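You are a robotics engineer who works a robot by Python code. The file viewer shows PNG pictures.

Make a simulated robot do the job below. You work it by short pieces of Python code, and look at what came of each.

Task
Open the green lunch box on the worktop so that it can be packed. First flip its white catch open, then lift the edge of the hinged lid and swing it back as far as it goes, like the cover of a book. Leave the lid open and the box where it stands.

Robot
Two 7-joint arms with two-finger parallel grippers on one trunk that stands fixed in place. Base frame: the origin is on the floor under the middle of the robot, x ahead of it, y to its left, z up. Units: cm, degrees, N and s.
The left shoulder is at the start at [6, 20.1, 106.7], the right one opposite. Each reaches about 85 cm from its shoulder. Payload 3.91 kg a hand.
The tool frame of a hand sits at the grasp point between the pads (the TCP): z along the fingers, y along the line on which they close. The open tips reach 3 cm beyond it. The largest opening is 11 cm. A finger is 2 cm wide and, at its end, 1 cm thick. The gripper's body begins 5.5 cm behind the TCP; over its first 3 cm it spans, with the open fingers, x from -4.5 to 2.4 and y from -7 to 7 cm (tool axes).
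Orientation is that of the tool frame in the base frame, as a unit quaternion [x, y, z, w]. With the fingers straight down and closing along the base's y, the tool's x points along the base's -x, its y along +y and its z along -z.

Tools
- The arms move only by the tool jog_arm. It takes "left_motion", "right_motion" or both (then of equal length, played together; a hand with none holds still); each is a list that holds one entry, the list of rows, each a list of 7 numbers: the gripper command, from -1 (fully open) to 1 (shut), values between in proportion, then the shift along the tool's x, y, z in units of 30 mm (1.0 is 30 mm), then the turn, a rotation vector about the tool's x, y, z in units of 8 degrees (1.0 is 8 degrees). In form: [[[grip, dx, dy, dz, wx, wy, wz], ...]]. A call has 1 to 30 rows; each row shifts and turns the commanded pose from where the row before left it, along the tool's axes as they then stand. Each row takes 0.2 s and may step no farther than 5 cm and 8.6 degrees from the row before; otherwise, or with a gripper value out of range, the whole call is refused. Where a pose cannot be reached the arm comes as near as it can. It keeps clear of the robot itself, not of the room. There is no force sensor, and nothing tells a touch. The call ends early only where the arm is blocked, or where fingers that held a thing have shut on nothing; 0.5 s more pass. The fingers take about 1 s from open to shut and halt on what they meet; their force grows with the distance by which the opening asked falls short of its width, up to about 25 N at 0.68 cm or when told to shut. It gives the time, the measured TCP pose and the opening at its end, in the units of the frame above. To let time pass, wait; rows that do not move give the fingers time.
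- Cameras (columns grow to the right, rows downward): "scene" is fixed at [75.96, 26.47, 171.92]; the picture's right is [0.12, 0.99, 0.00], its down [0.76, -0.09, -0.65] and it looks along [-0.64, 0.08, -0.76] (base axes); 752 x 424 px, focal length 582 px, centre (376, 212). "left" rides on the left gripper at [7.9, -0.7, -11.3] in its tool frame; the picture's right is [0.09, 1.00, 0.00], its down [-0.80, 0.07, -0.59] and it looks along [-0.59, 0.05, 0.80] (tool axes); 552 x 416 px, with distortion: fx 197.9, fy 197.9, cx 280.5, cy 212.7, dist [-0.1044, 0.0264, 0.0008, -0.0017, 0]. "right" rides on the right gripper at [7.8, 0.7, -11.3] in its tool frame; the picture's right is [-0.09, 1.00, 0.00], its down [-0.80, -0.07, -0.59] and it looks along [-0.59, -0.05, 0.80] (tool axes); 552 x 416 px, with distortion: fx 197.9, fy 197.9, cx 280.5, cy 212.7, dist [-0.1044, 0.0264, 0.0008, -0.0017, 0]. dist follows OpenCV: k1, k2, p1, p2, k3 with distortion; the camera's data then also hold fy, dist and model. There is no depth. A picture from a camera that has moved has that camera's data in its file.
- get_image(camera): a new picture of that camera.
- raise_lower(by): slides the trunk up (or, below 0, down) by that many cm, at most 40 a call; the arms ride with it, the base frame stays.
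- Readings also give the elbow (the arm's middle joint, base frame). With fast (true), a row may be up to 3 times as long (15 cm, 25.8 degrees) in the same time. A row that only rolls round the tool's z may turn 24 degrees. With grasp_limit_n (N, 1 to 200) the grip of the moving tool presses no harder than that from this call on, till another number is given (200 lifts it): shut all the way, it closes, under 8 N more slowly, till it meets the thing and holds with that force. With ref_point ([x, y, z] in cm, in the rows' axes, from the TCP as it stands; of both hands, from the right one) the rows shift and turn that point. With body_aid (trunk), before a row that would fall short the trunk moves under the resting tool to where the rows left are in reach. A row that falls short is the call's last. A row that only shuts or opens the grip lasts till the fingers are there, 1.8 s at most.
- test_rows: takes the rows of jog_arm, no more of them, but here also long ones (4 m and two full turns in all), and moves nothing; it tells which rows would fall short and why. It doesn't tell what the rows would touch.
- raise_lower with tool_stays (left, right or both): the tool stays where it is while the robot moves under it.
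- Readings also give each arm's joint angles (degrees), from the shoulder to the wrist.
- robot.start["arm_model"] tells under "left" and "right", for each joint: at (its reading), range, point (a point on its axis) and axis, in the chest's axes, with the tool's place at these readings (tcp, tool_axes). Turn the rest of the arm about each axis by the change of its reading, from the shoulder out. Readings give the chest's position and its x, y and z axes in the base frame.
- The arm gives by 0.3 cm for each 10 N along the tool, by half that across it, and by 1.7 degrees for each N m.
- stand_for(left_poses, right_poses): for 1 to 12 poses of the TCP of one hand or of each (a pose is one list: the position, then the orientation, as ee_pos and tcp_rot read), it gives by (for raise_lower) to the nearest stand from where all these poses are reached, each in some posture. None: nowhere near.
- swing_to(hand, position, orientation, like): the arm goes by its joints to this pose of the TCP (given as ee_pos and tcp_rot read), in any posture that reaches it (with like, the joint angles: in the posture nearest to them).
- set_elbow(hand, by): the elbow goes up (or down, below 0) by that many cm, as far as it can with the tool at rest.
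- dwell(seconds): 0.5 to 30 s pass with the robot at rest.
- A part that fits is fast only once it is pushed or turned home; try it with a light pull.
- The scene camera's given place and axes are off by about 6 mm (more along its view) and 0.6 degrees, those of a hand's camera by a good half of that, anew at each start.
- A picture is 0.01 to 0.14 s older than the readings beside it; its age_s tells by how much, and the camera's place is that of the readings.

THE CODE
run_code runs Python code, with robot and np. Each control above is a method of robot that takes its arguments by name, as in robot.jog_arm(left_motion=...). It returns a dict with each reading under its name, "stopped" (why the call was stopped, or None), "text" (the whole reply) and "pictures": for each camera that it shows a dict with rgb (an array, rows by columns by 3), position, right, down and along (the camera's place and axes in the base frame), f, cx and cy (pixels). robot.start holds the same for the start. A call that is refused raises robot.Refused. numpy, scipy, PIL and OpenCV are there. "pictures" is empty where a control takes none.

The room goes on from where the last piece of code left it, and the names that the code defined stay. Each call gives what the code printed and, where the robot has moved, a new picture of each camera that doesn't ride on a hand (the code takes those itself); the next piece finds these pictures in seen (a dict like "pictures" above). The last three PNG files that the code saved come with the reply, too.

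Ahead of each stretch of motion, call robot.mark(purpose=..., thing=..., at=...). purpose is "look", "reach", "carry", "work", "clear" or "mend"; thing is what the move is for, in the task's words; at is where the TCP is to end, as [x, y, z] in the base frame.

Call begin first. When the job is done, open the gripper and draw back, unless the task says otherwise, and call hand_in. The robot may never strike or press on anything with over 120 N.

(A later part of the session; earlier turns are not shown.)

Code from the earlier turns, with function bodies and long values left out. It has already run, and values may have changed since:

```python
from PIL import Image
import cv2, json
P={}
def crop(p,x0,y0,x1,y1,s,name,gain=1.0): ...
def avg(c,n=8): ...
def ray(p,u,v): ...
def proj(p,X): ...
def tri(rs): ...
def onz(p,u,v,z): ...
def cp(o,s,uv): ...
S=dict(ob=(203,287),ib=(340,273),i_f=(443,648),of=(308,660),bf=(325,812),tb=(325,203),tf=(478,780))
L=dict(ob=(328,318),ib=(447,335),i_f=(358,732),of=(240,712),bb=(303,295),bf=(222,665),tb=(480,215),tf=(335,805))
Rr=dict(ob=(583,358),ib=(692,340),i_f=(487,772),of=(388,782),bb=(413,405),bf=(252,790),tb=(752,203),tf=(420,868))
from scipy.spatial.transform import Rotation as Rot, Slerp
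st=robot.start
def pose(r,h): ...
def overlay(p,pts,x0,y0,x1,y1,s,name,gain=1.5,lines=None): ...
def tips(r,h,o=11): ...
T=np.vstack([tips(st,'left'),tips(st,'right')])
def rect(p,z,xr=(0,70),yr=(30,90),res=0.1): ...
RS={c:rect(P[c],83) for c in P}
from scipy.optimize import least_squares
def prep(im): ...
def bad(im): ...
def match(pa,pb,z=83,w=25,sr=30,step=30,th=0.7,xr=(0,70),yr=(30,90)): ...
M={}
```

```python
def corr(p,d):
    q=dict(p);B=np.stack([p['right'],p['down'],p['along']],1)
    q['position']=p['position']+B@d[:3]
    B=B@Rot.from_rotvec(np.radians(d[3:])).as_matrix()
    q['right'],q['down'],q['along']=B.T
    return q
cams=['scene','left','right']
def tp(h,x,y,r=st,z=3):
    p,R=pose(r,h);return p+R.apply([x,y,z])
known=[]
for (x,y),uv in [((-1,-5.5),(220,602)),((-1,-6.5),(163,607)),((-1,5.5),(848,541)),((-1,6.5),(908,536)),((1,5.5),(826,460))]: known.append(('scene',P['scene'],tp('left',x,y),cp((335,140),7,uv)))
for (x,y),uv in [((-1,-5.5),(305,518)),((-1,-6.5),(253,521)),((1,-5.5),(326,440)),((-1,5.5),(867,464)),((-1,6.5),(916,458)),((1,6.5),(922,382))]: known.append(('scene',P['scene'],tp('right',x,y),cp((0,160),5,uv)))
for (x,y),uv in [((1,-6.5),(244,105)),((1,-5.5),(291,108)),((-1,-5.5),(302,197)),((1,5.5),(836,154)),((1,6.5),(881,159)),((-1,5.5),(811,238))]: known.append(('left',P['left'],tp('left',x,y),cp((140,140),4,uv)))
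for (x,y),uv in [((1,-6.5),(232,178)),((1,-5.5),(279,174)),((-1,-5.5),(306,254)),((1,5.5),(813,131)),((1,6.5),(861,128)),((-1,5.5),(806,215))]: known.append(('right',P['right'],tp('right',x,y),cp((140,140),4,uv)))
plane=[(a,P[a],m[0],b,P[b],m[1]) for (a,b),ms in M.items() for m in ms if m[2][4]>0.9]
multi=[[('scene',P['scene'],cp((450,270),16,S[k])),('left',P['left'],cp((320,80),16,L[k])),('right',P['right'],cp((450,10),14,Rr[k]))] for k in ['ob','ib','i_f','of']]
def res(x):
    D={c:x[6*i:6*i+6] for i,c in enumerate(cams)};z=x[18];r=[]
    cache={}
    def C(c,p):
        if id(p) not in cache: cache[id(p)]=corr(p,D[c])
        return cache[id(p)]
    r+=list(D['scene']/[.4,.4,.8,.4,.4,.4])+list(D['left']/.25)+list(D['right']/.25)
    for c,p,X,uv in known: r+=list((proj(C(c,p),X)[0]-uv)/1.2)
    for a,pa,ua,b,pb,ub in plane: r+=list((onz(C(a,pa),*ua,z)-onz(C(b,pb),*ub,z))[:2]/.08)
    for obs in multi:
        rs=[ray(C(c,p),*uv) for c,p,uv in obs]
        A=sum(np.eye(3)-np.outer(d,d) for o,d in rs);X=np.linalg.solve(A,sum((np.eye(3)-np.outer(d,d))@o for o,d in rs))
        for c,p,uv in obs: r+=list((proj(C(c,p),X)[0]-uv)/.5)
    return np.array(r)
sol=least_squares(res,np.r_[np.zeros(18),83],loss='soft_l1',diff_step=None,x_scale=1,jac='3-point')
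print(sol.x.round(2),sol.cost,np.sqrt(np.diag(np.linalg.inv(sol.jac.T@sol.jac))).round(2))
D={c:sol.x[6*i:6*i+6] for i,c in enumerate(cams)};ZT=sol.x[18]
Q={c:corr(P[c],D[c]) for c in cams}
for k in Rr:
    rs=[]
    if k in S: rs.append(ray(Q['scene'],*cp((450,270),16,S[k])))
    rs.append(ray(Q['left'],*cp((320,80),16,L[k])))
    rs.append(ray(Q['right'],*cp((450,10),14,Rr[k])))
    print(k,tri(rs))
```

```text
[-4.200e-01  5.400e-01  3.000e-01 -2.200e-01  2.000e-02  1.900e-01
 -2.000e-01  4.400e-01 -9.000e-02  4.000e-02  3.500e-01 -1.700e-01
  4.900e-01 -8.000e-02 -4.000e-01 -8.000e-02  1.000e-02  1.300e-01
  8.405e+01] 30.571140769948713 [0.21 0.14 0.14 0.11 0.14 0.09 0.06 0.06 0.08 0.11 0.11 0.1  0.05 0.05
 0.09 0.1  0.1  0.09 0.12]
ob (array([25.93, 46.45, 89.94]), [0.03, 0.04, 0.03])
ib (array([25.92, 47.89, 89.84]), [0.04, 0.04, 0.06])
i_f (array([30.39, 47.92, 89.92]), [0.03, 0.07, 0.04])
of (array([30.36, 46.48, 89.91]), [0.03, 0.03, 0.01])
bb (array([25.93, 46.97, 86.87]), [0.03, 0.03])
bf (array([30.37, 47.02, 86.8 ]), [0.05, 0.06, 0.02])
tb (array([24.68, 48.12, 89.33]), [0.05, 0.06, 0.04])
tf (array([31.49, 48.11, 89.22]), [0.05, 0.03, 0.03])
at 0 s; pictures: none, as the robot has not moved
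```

```python
for z in (90.5,91,91.5,92):
    print(z,'near edge y',onz(Q['scene'],*cp((450,230),7,(200,490)),z).round(2),onz(Q['left'],*cp((320,40),8,(248,480)),z).round(2),onz(Q['right'],*cp((440,0),9,(550,400)),z).round(2),
      'front x',onz(Q['scene'],*cp((450,230),7,(600,828)),z).round(2),onz(Q['left'],*cp((320,40),8,(380,1033)),z).round(2),
      'back x',onz(Q['scene'],*cp((450,230),7,(380,75)),z).round(2),onz(Q['left'],*cp((320,40),8,(640,125)),z).round(2),
      'far y',onz(Q['scene'],*cp((450,230),7,(755,400)),z).round(2),onz(Q['left'],*cp((320,40),8,(768,600)),z).round(2))
def rr(x0,x1,y0,y1,z,r=2.5):
    pts=[]
    for cx,cy,a in[(x1-r,y1-r,0),(x0+r,y1-r,90),(x0+r,y0+r,180),(x1-r,y0+r,270)]:
        for t in np.radians(np.linspace(a,a+90,8)): pts.append([cx+r*np.cos(t),cy+r*np.sin(t),z])
    pts.append(pts[0]);pts=np.array(pts)
    return np.vstack([np.linspace(a,b,8) for a,b in zip(pts[:-1],pts[1:])])
def ony(p,u,v,y):
    o,d=ray(p,u,v); return o+d*(y-o[1])/d[1]
def onx(p,u,v,x):
    o,d=ray(p,u,v); return o+d*(x-o[0])/d[0]
print('seam',ony(Q['right'],*cp((440,0),9,(560,165)),48.15),ony(Q['right'],*cp((440,0),9,(280,750)),48.15))
print('bottom',onz(Q['right'],*cp((440,0),9,(440,125)),ZT),onz(Q['right'],*cp((440,0),9,(190,720)),ZT))
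```

```text
90.5 near edge y [28.84 48.32 90.5 ] [25.64 48.26 90.5 ] [27.49 48.54 90.5 ] front x [38.23 54.91 90.5 ] [38.63 55.79 90.5 ] back x [17.66 55.59 90.5 ] [17.82 54.8  90.5 ] far y [28.06 61.77 90.5 ] [26.42 61.84 90.5 ]
91 near edge y [29.13 48.18 91.  ] [25.61 48.09 91.  ] [27.51 48.08 91.  ] front x [38.47 54.73 91.  ] [38.44 55.53 91.  ] back x [18.02 55.4  91.  ] [17.88 54.55 91.  ] far y [28.36 61.55 91.  ] [26.37 61.51 91.  ]
91.5 near edge y [29.43 48.04 91.5 ] [25.58 47.92 91.5 ] [27.53 47.62 91.5 ] front x [38.7  54.56 91.5 ] [38.24 55.27 91.5 ] back x [18.39 55.22 91.5 ] [17.95 54.3  91.5 ] far y [28.66 61.32 91.5 ] [26.33 61.17 91.5 ]
92 near edge y [29.72 47.91 92.  ] [25.54 47.76 92.  ] [27.55 47.16 92.  ] front x [38.93 54.38 92.  ] [38.05 55.01 92.  ] back x [18.75 55.04 92.  ] [18.02 54.06 92.  ] far y [28.96 61.1  92.  ] [26.29 60.84 92.  ]
seam [23.76879088 48.15       88.33954233] [33.52695052 48.15       88.15501344]
bottom [22.26869992 48.8547814  84.05384189] [33.01221088 48.85927801 84.05384189]
at 0 s; pictures: none, as the robot has not moved
```

```python
print('tab outer',onz(Q['right'],*cp((450,10),14,(680,225)),89.3),onz(Q['left'],*cp((320,80),16,(400,208)),89.3),onz(Q['scene'],*cp((450,270),16,(418,785)),89.3))
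print('kettle',onz(Q['scene'],515,118,ZT),'wall',onz(Q['scene'],700,228,ZT),'edge',onz(Q['scene'],400,320,ZT))
R0=Rot.from_quat([0,1,0,0])
def ori(phi,yaw=0,pitch=0): # phi>0: hand leans to +y ; pitch>0: fingers point to +x
    return Rot.from_euler('x',-phi,degrees=True)*Rot.from_euler('y',-pitch,degrees=True)*Rot.from_euler('z',yaw,degrees=True)*R0
def g(o): return float(np.clip(1-2*o/11,-1,1))
def rows_of(p0,Ra,path):
    rows=[]
    for p,R,o in path:
        rows.append([g(o)]+list(map(float,Ra.inv().apply(p-p0)/3))+list(map(float,np.degrees((Ra.inv()*R).as_rotvec())/8)))
        p0,Ra=p,R
    return rows
def ease(n):
    t=np.arange(1,n+1)/n; return t*t*(3-2*t)
def bez(pts,t):
    pts=[np.array(p,float) for p in pts]
    while len(pts)>1: pts=[a+(b-a)*t for a,b in zip(pts[:-1],pts[1:])]
    return pts[0]
def curve(pts,Ra,Rb,oa,ob,n,rend=1.0):
    sl=Slerp([0,1],Rot.concatenate([Ra,Rb]))
    return [(bez(pts,t),sl(min(1,t/rend)),oa+(ob-oa)*min(1,t/0.7)) for t in ease(n)]
cur={h:pose(st,h) for h in('left','right')}
for yaw in (90,-90):
    R=ori(-42,yaw);print(R.as_matrix().round(2).T)
    pr=curve([cur['right'][0],[33,25,112],[28.15,42.5,94]],cur['right'][1],R,11,6,24)
    pl=curve([cur['left'][0],[28.5,55,110],[28.2,56,96.5]],cur['left'][1],ori(0),11,5,24)
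    r=robot.test_rows(right_motion=[rows_of(*cur['right'],pr)],left_motion=[rows_of(*cur['left'],pl)]);print(yaw,r)
pl=[(np.array([28.2,56,96.5]),ori(0),5),(np.array([28.2,45,93]),ori(-55),5),(np.array([28.2,52,102]),ori(-40),5),(np.array([28.2,63,104]),ori(0),5),(np.array([28.2,72,98]),ori(15),5),(np.array([28.2,75,90]),ori(15),5)]
print(robot.test_rows(left_motion=[rows_of(*cur['left'],pl)])['text'])
```

```text
tab outer [24.78495742 47.38861348 89.3       ] [24.69041991 47.21371583 89.3       ] [31.54366028 47.43299664 89.3       ]
kettle [-20.6080722   69.63195129  84.05384189] wall [14.81315818 95.93501943 84.05384189] edge [27.37131039 36.02580446 84.05384189]
[[-0.   -0.74 -0.67]
 [-1.    0.    0.  ]
 [-0.    0.67 -0.74]]
90 {'stopped': None, 'text': 'every row is in reach', 'every row is in reach': '', 'pictures': {}}
[[-0.    0.74  0.67]
 [ 1.    0.    0.  ]
 [ 0.    0.67 -0.74]]
-90 {'stopped': None, 'text': 'every row is in reach', 'every row is in reach': '', 'pictures': {}}
every row is in reach
at 0 s; pictures: scene
```

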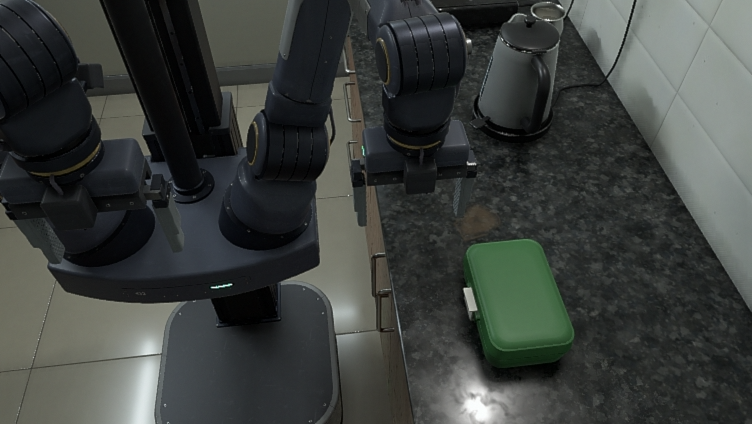

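```python
def go(left=None,right=None,**kw):
    a={}
    for h,path in(('left',left),('right',right)):
        if path is not None: a[h+'_motion']=[rows_of(*cur[h],path)]
    r=robot.jog_arm(**a,**kw)
    print('stopped:',r['stopped'],'clock',r['clock'])
    for h,path in(('left',left),('right',right)):
        if path is not None: cur[h]=(path[-1][0].copy(),path[-1][1])
        p,R=pose(r,h)
        print(h,p,'err',(p-cur[h][0]).round(2),'rot err',np.degrees((R*cur[h][1].inv()).as_rotvec()).round(2),'open',r[h+'_opening'],r[h+'_joint angles'],'elbow',r[h+'_elbow'])
    if r['stopped']: print(r['text'])
    return r
def look(n=6): return {c:corr(avg(c,n),D[c]) for c in cams}
RR=ori(-42,90)
Cc=np.array([28.15,47.7,89.95])
pinch=Cc-RR.apply([-1,0,3])
pre=pinch-RR.apply([0,0,3])
pr=curve([cur['right'][0],pre-RR.apply([0,0,22])+[4,0,0],pre],cur['right'][1],RR,11,6.2,20,0.97)
pl=curve([cur['left'][0],[28.4,55,110],[28.2,55.3,96]],cur['left'][1],ori(0),11,4.5,20)
rw=np.array(rows_of(*cur['right'],pr));print(np.linalg.norm(rw[:,1:4],axis=1).max()*3,np.linalg.norm(rw[:,4:],axis=1).max()*8)
robot.mark(purpose='reach',thing='white catch (left hand to steady the lunch box)',at=list(map(float,pinch)))
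r=go(left=pl,right=pr)
V1=look()
crop(V1['scene'],300,150,650,424,3,'a.png',1.5)
crop(V1['left'],0,0,552,416,2,'b.png',1.3)
crop(V1['right'],100,40,460,280,4,'c.png',1.5)
```

```text
3.889068043918389 7.510150432071152
stopped: None clock 5.1
left [28.12 55.26 96.18] err [-0.08 -0.04  0.18] rot err [-0.23  0.23 -0.11] open 4.48 [31.6, 14.4, -26.0, 98.3, -6.1, 52.3, -53.1] elbow [13.07, 35.58, 135.96]
right [28.11 42.87 93.9 ] err [-0.04 -0.07  0.16] rot err [-0.05 -0.04 -0.36] open 6.2 [-50.1, 76.6, 27.5, 68.3, -38.8, 22.3, -2.8] elbow [27.1, 0.82, 122.65]
at 5 s; pictures: scene, a.png, b.png, c.png
```

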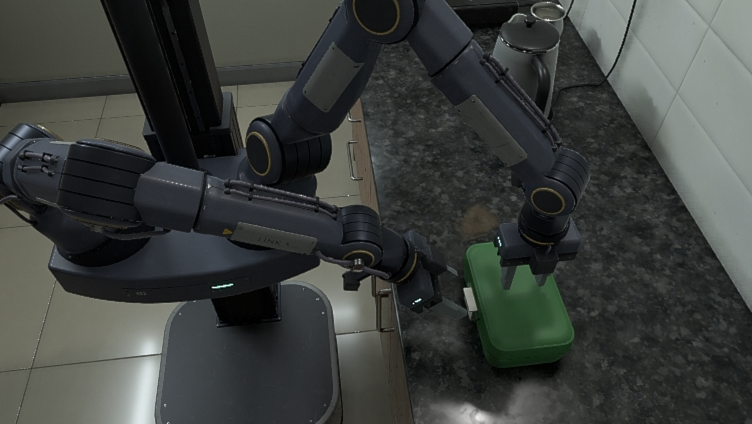

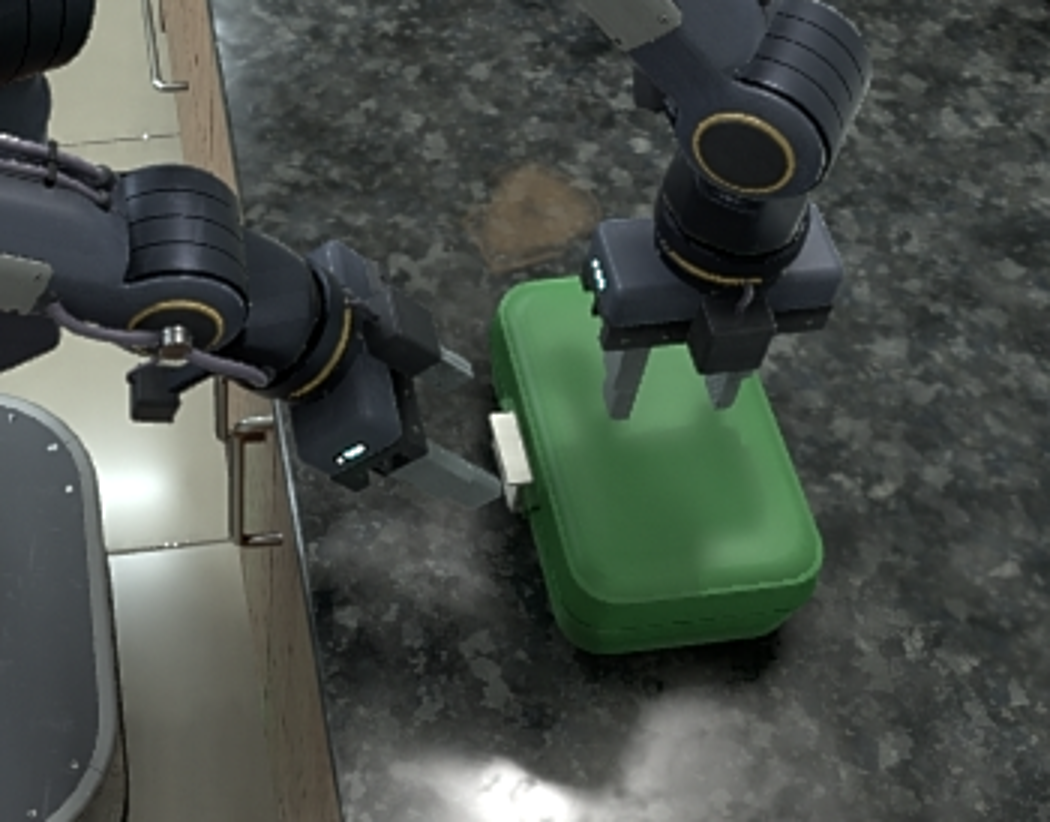

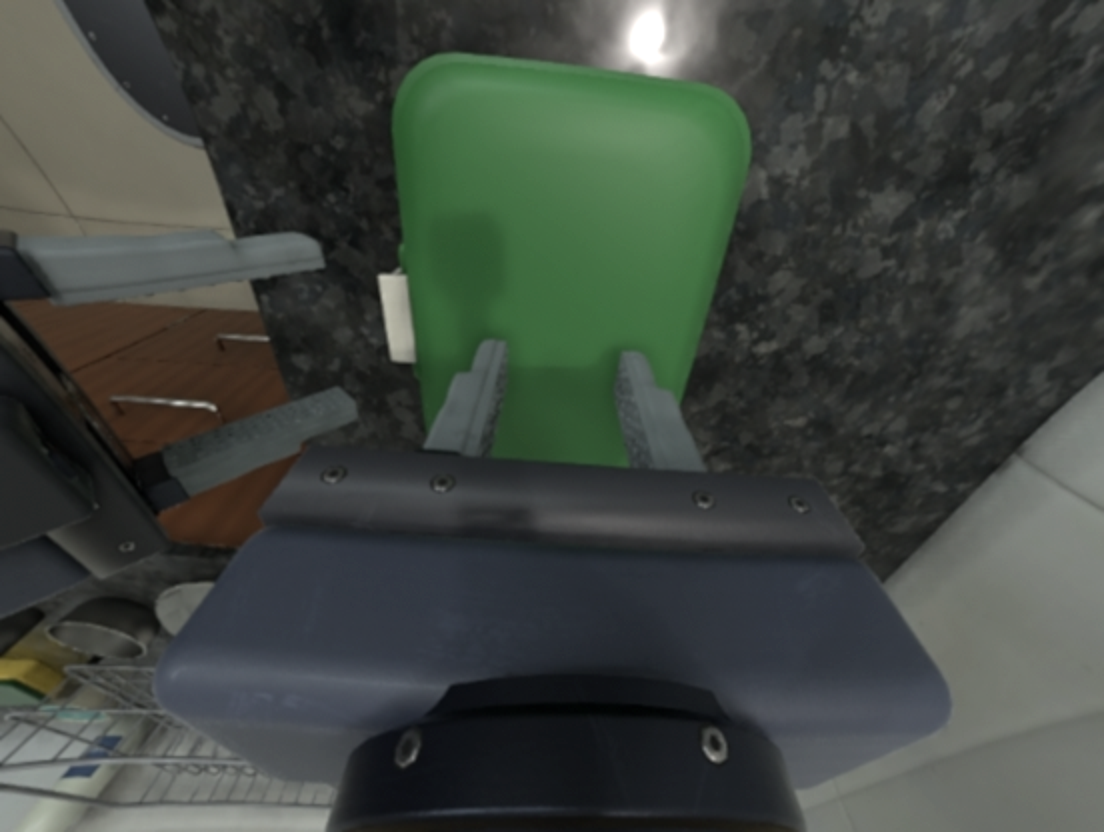

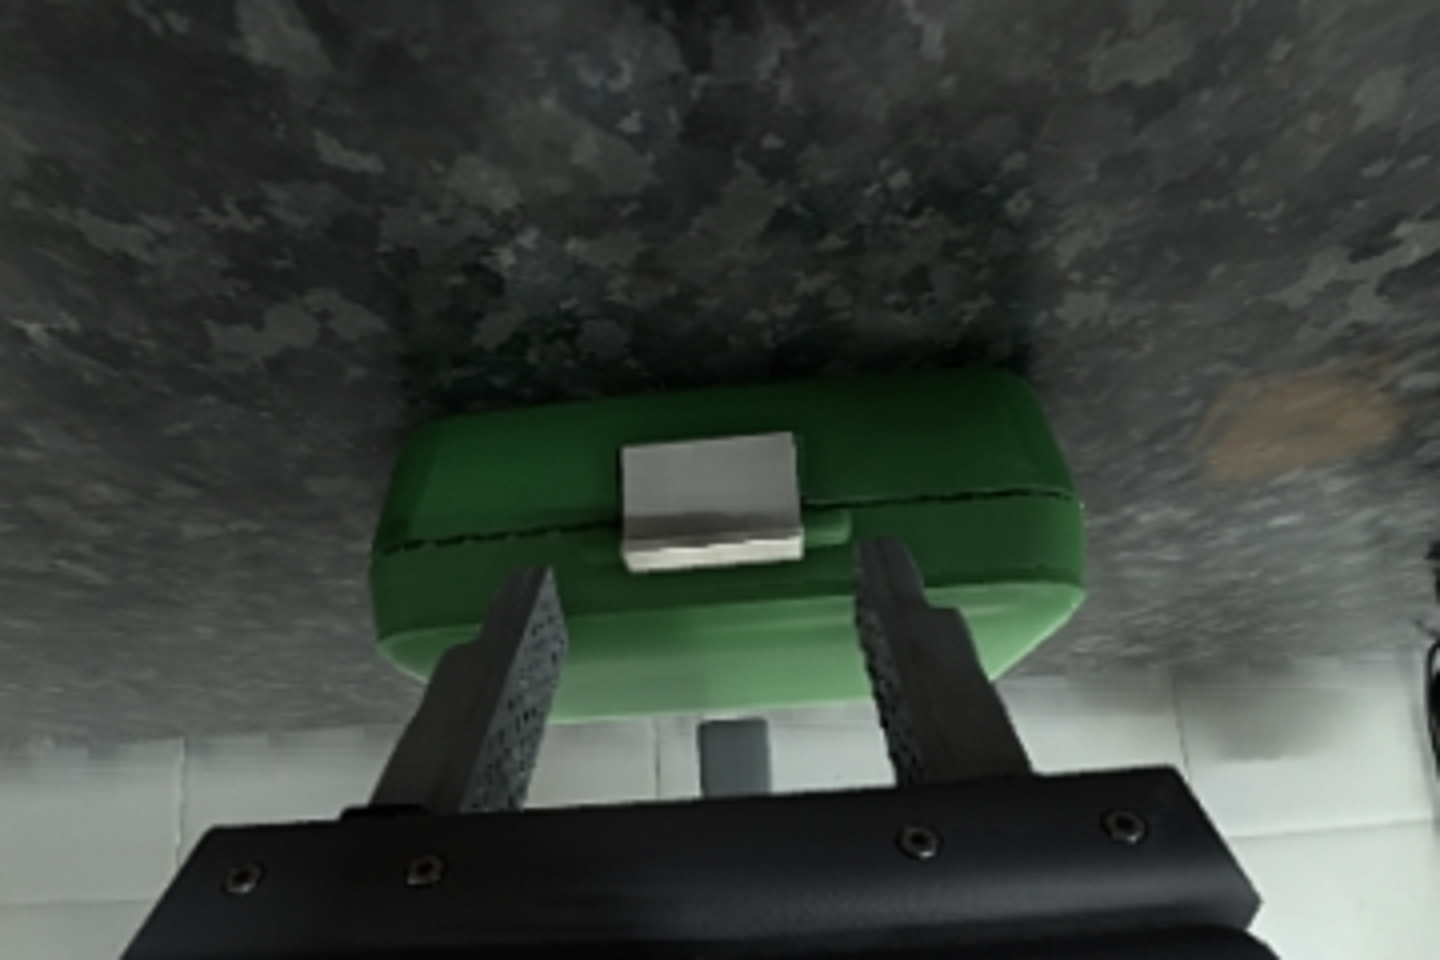

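```python
r1=r
def catch_lines(a=0,H=(47.2,86.95)):
    prof=np.array([[47.0,86.85],[47.0,89.6],[46.46,89.6],[46.46,89.9],[47.9,89.9]])
    c,s=np.cos(np.radians(a)),np.sin(np.radians(a))
    prof=(prof-H)@np.array([[c,s],[-s,c]])+H
    ls=[np.c_[np.full(5,x),prof] for x in(25.93,30.38)]
    return ls+[np.array([[25.93,*p],[30.38,*p]]) for p in prof]
box=[rr(17.9,38.45,48.1,61.5,91),rr(17.9,38.45,48.1,61.5,88.25),np.array([[24.7,48.1,89.3],[24.7,47.35,89.3],[31.5,47.35,89.3],[31.5,48.1,89.3]])]
T=np.vstack([tips(r,'left',4.48),tips(r,'right',6.2)])
overlay(V1['right'],T,185,120,380,250,7,'a.png',2,box+catch_lines())
overlay(V1['left'],T,130,15,390,230,5,'b.png',1.5,box+catch_lines())
crop(V1['right'],235,135,325,200,14,'c.png',2)
for y in (58,59,60,61.5): print(ony(V1['right'],*cp((100,40),4,(720,712)),y))
```

```text
[28.57804861 58.         91.76663663]
[28.64300356 59.         91.58500584]
[28.70795852 60.         91.40337506]
[28.80539095 61.5        91.13092889]
at 5 s; pictures: a.png, b.png, c.png
```

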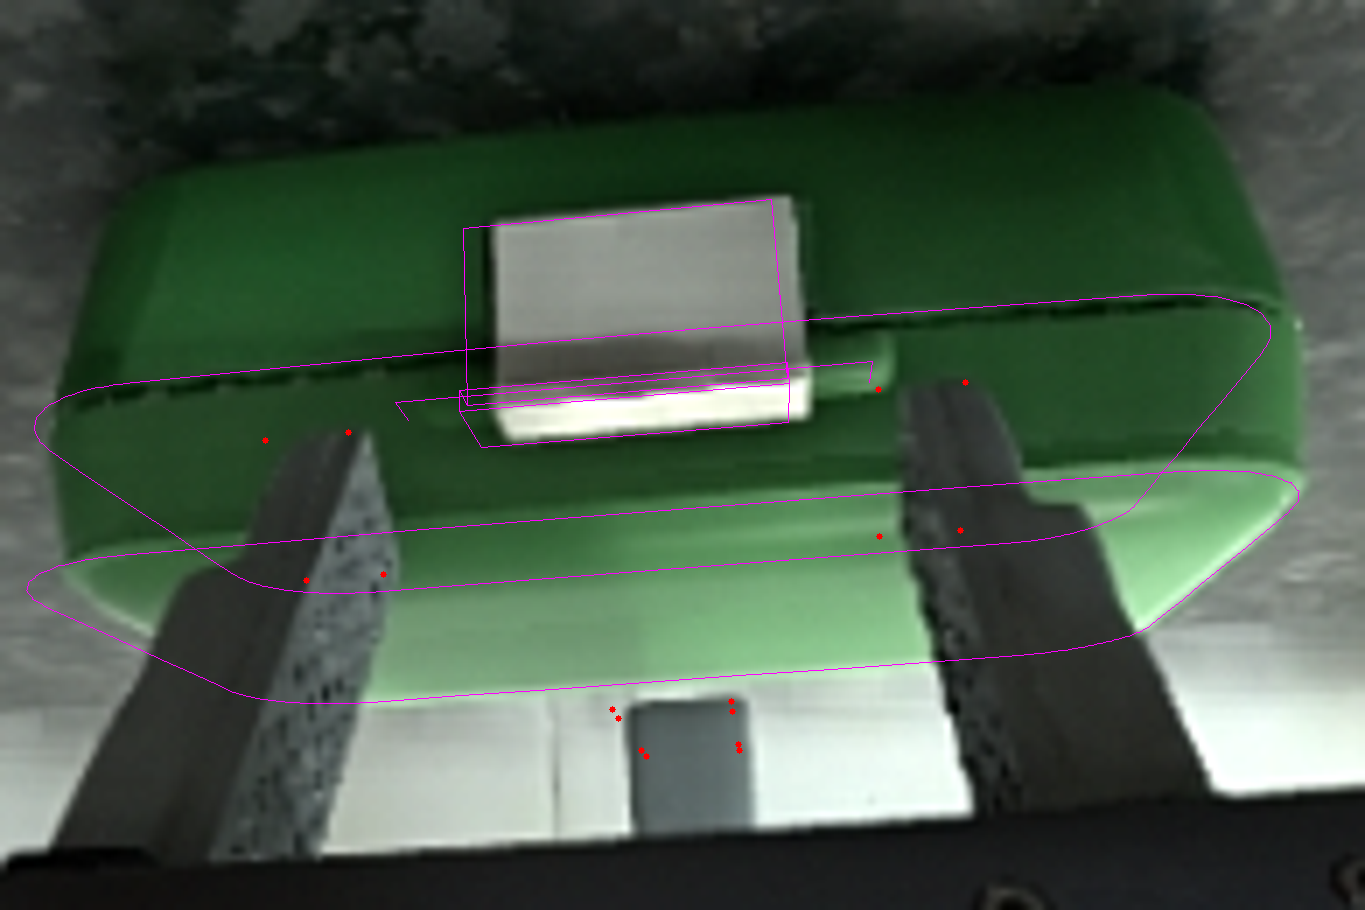

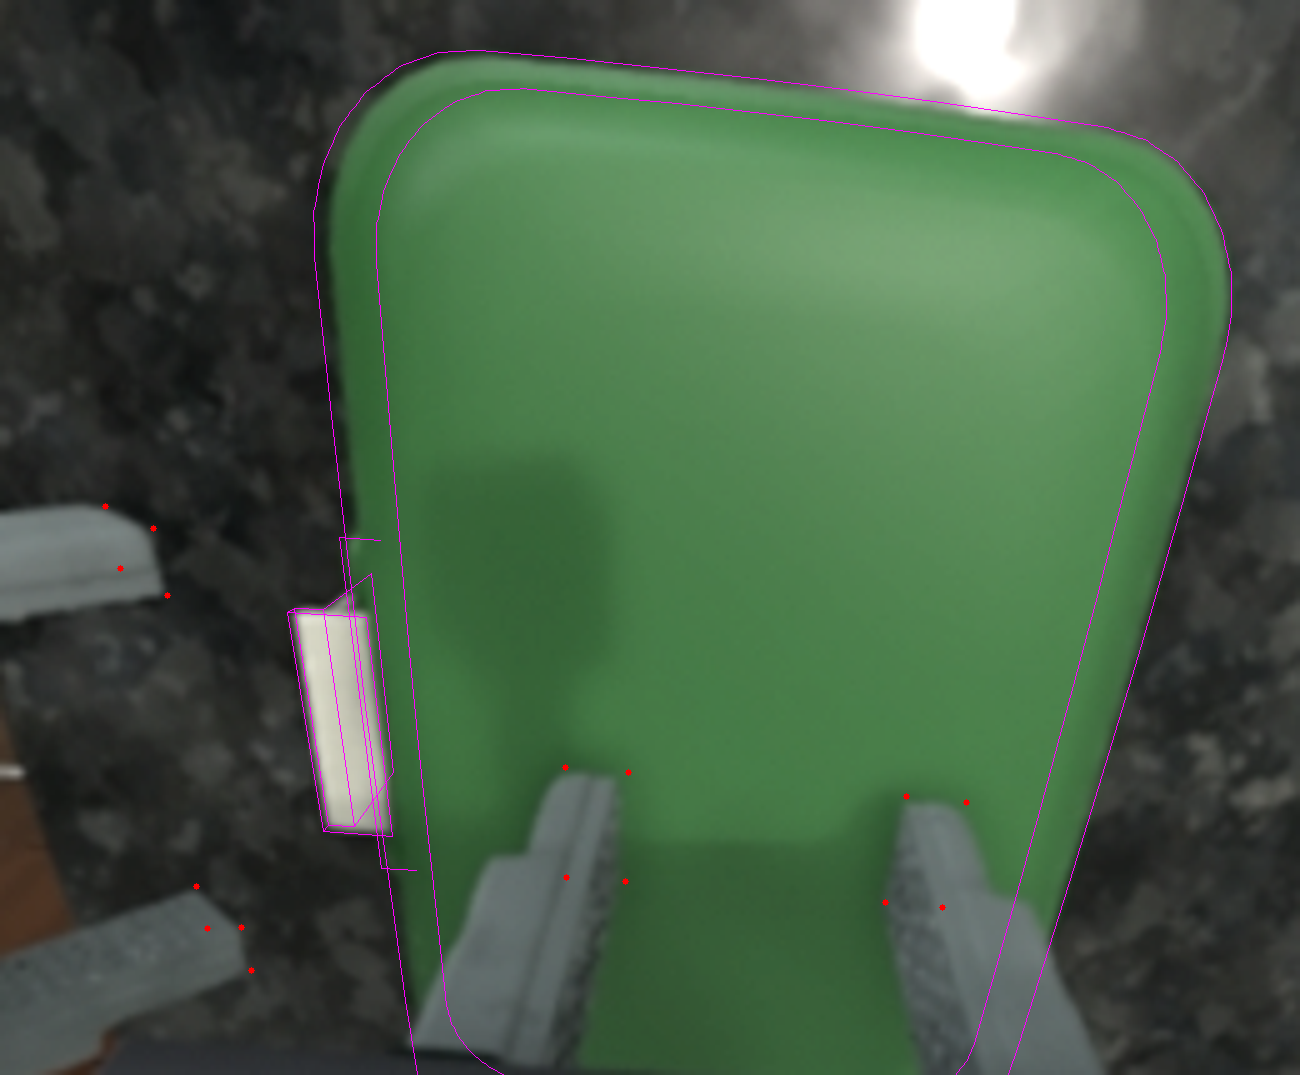

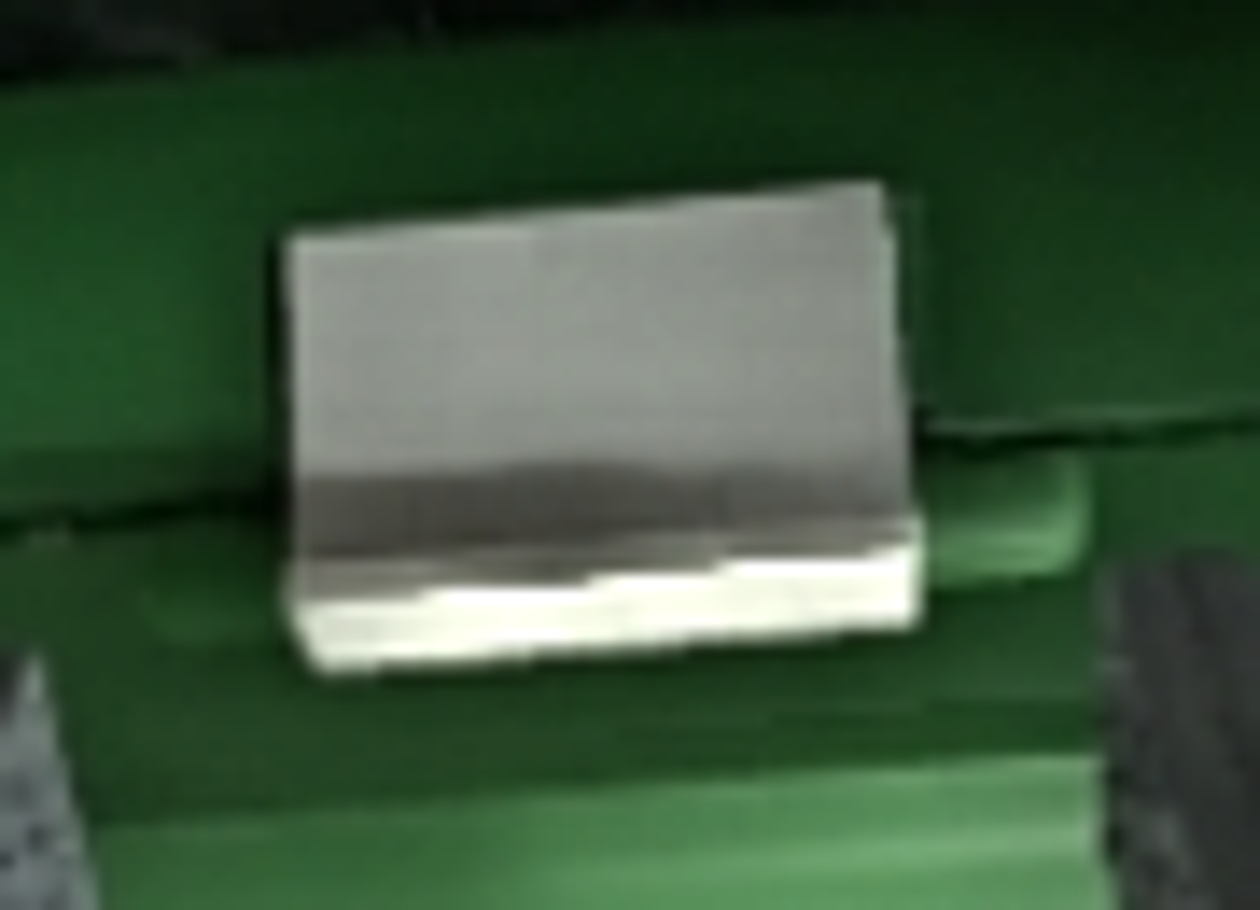

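```python
U1={c:avg(c,2) for c in cams}
for rr_,PP in((st,P),(r1,U1)):
    for h in('left','right'):
        p,R=pose(rr_,h);print(h,R.inv().apply(PP[h]['position']-p).round(2),R.inv().apply(PP[h]['along']).round(4),proj(corr(PP[h],D[h]),p+R.apply([1,0,3])).round(1))
q=robot.get_image(camera='right');print({k:v for k,v in q.items() if k!='pictures'})
R2=dict(ob=(922,540),ib=(920,626),i_f=(318,677),of=(288,603),bb=(882,180),bf=(287,236),tb=(1088,562))
L2=dict(ob=(295,613),of=(330,825))
for k in R2:
    rs=[ray(V1['right'],*cp((235,135),14,R2[k])),ray(Q['left'],*cp((320,80),16,L[k])),ray(Q['right'],*cp((450,10),14,Rr[k]))]
    print(k,tri(rs), tri([rs[0],ray(V1['left'],*cp((130,15),5,L2[k]))]) if k in L2 else '')
for n,uv,y in[('tab bottom',(1000,458),47.4),('tab top',(1000,540),47.4),('seam',(1150,432),48.2),('lid top edge',(900,768),48.25)]: print(n,ony(V1['right'],*cp((235,135),14,uv),y))
print('left tip',ony(V1['right'],*cp((185,120),7,(690,700)),53.0))
```

```text
left [  8.    -0.62 -11.21] [-0.5925  0.051   0.8039] [[282.2 172.2]]
right [  7.94   0.57 -11.31] [-0.5941 -0.0521  0.8027] [[274.7 177.3]]
left [  7.95  -0.7  -11.3 ] [-0.5926  0.0519  0.8038] [[283.1 171.3]]
right [  7.9    0.8  -11.24] [-0.5915 -0.0507  0.8047] [[271.6 178. ]]
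{'stopped': None, 'text': 'taken', 'taken': ''}
ob (array([25.83, 46.51, 89.81]), [0.2, 0.08, 0.13]) (array([25.79, 46.55, 89.82]), [0.17, 0.17])
ib (array([25.83, 47.9 , 89.85]), [0.22, 0.09, 0.14]) 
i_f (array([30.27, 48.02, 89.82]), [0.28, 0.18, 0.1]) 
of (array([30.22, 46.52, 89.85]), [0.3, 0.17, 0.13]) (array([30.07, 46.64, 89.87]), [0.15, 0.15])
bb (array([25.83, 46.97, 86.85]), [0.19, 0.06, 0.13]) 
bf (array([30.22, 47.  , 86.83]), [0.28, 0.16, 0.13]) 
tb (array([24.57, 48.1 , 89.39]), [0.22, 0.08, 0.16]) 
tab bottom [24.97166638 47.4        88.84153305]
tab top [25.0289259  47.4        89.46120229]
seam [23.77504228 48.2        88.36912231]
lid top edge [25.82647283 48.25       90.80242476]
left tip [27.83046485 53.         92.95511367]
at 5 s; pictures: none, as the robot has not moved
```

```python
pinch=np.array([28.1,47.72,89.95])-RR.apply([-1,0,3])
pr=curve([cur['right'][0],pinch],RR,RR,6.2,5.6,6)
pl=curve([cur['left'][0],[28.2,55.3,94.15]],ori(0),ori(0),4.5,4.5,6)
pr+=[(pinch,RR,0)];pl+=[pl[-1]]
r=go(left=pl,right=pr,grasp_limit_n=12)
V=look()
crop(V['scene'],400,230,600,380,6,'a.png',1.7)
crop(V['left'],130,80,370,240,5,'b.png',1.3)
crop(V['right'],185,120,380,260,7,'c.png',2)
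```

```text
stopped: None clock 8.6
left [28.06 55.23 94.48] err [-0.14 -0.07  0.33] rot err [0.   0.11 0.  ] open 4.45 [32.6, 16.3, -25.9, 99.2, -5.2, 49.3, -53.8] elbow [13.79, 36.0, 135.33]
right [27.86 44.9  91.62] err [-0.24 -0.07  0.11] rot err [ 0.1  -0.21  0.09] open 4.36 [-51.3, 81.8, 27.9, 62.6, -38.9, 22.6, -4.6] elbow [26.92, 2.85, 120.1]
at 9 s; pictures: scene, a.png, b.png, c.png
```

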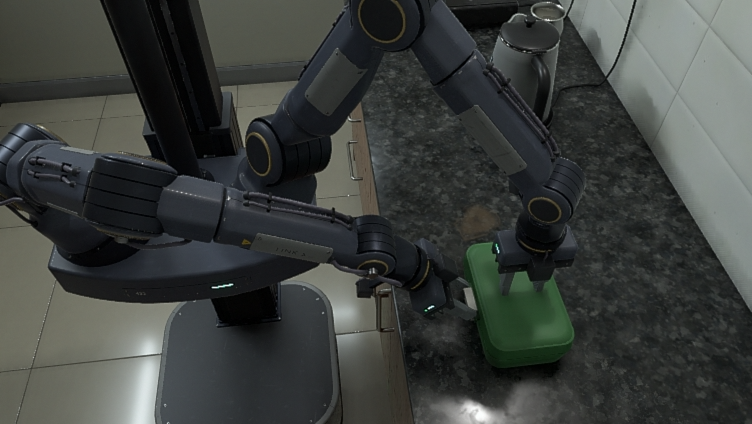

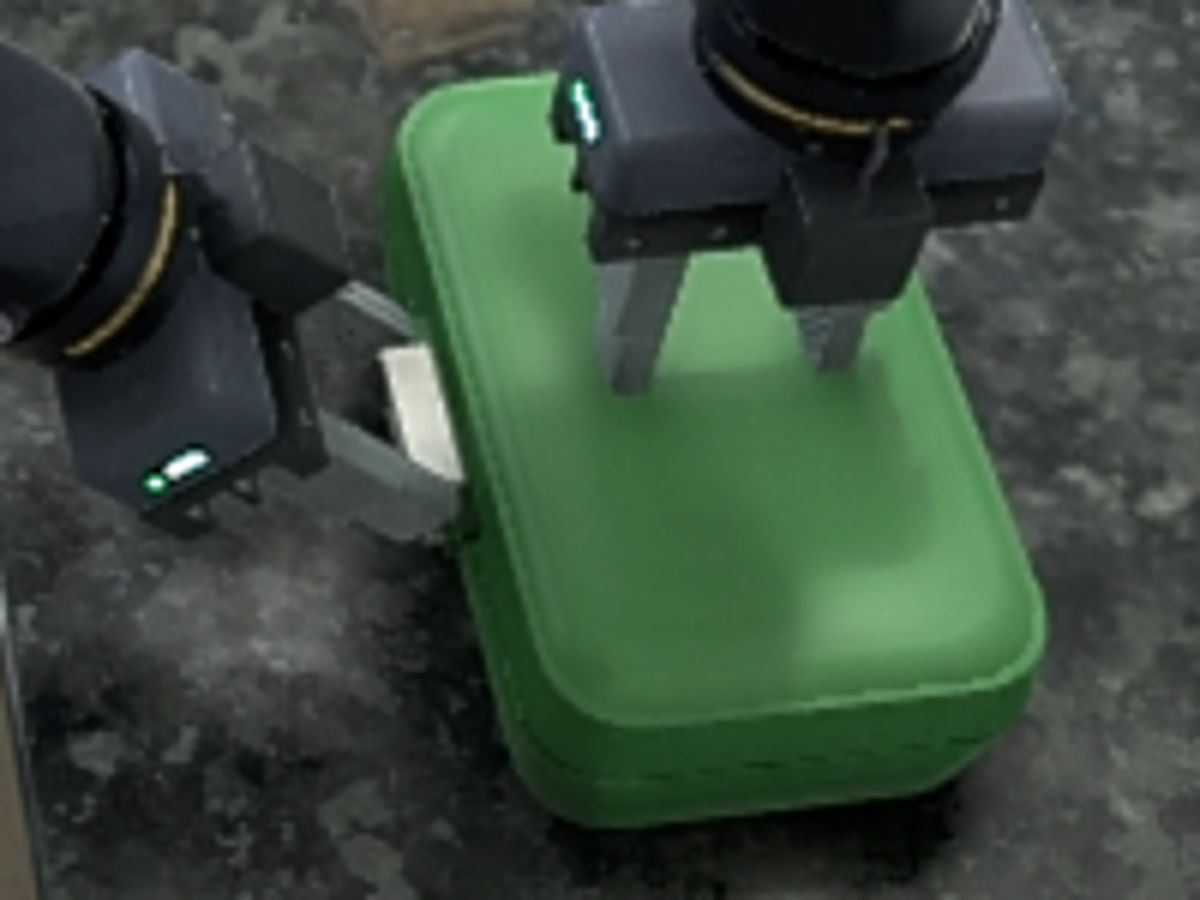

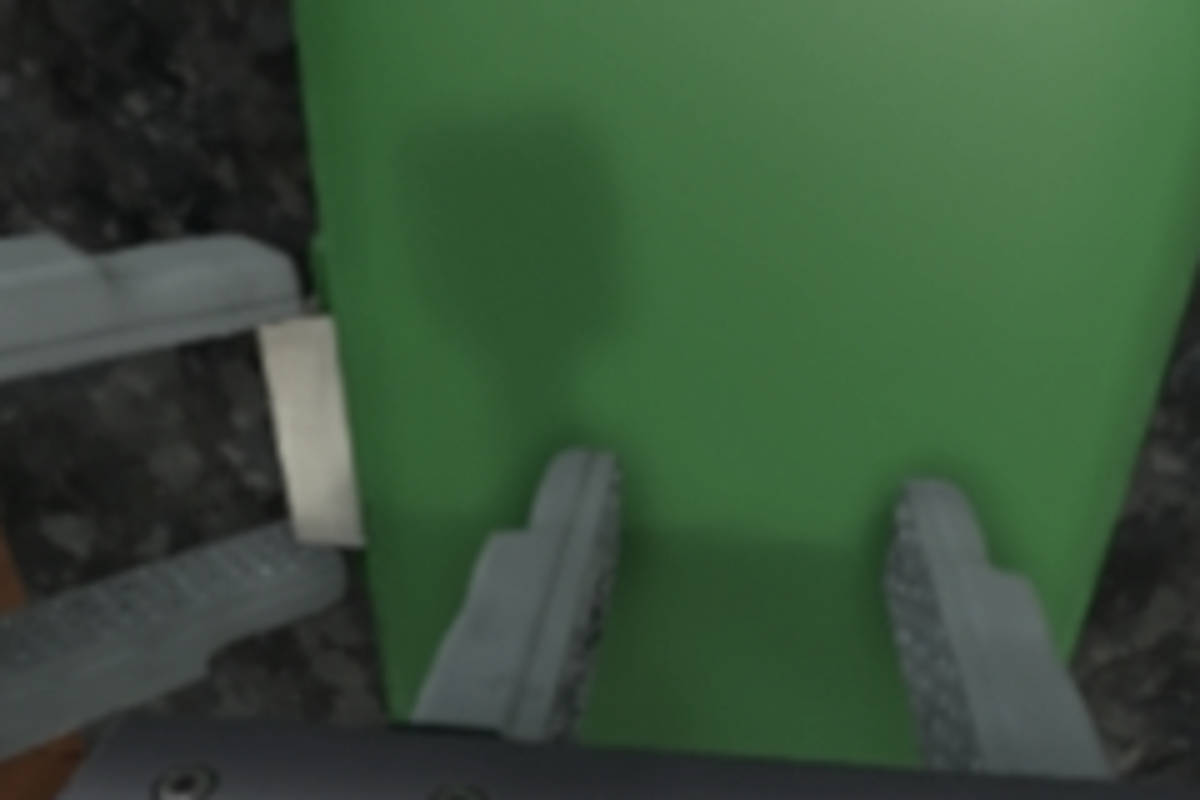

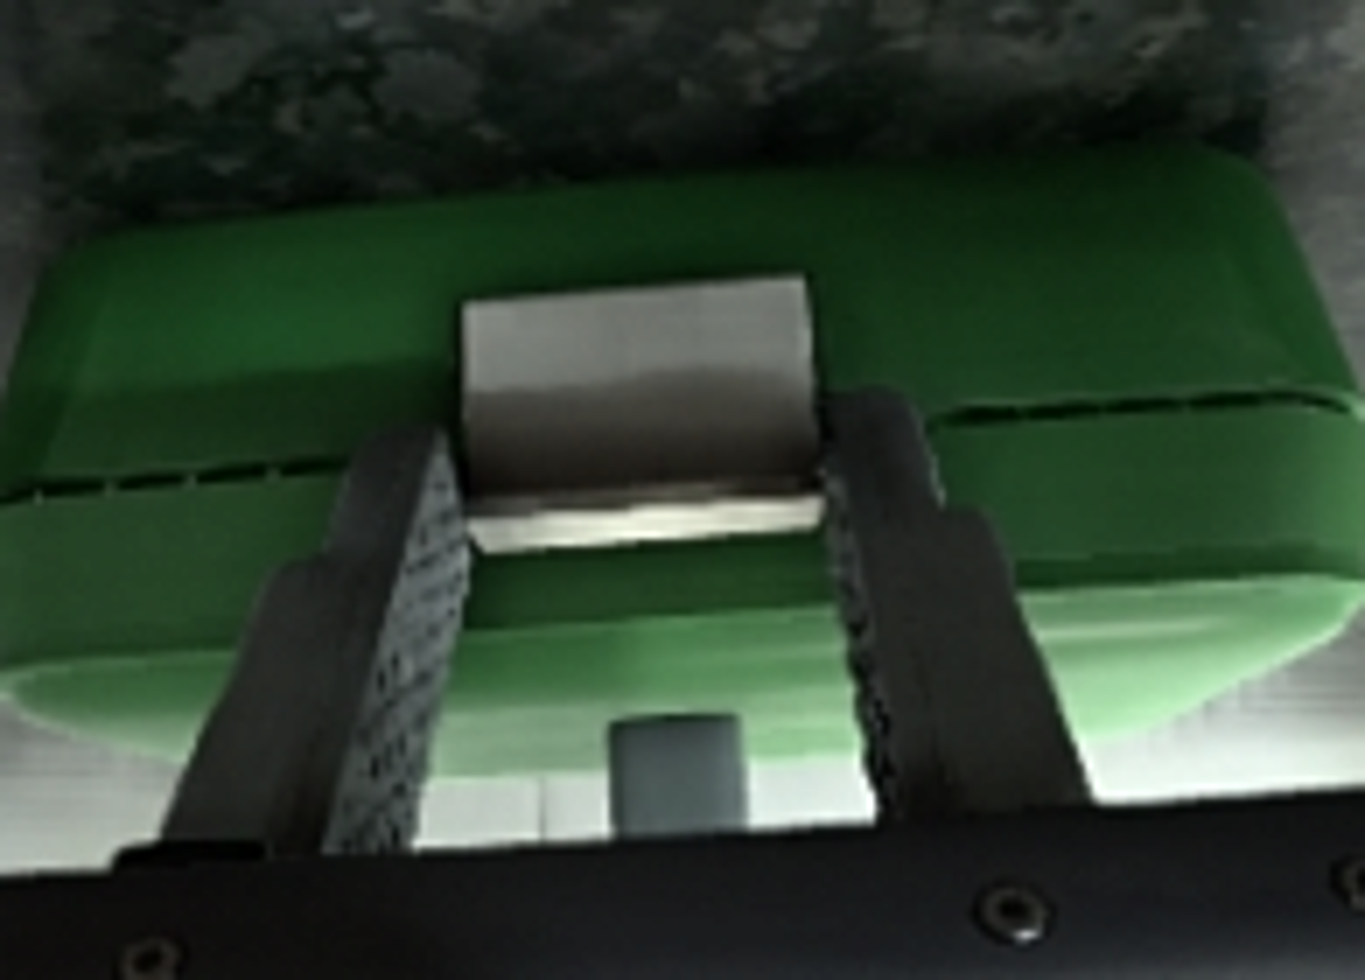

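```python
Hc=np.array([28.1,47.25,87.0]);G=np.array([28.1,46.9,89.6])
def carc(a): return pinch+Hc+Rot.from_euler('x',a,degrees=True).apply(G-Hc)-G
pr=[(carc(70*t),RR,0) for t in ease(8)]
robot.mark(purpose='work',thing='white catch',at=list(map(float,pr[-1][0])))
r=go(right=pr)
V=look()
overlay(V['scene'],None,400,230,600,380,6,'a.png',1.7,box[:1])
overlay(V['left'],None,110,80,290,240,6,'b.png',1.5,catch_lines(70,(47.25,87)))
overlay(V['right'],None,175,130,390,260,6,'c.png',2,box[:1]+catch_lines(70,(47.25,87)))
```

```text
stopped: None clock 10.5
left [28.06 55.23 94.48] err [-0.14 -0.07  0.33] rot err [0.   0.11 0.  ] open 4.46 [32.6, 16.3, -25.8, 99.2, -5.2, 49.3, -53.8] elbow [13.79, 36.0, 135.33]
right [28.1  42.52 89.65] err [ 0.   -0.24  0.18] rot err [ 0.51 -0.1   0.05] open 4.39 [-50.0, 80.1, 24.9, 69.3, -39.7, 16.8, -2.7] elbow [27.46, 1.84, 120.68]
at 11 s; pictures: scene, a.png, b.png, c.png
```

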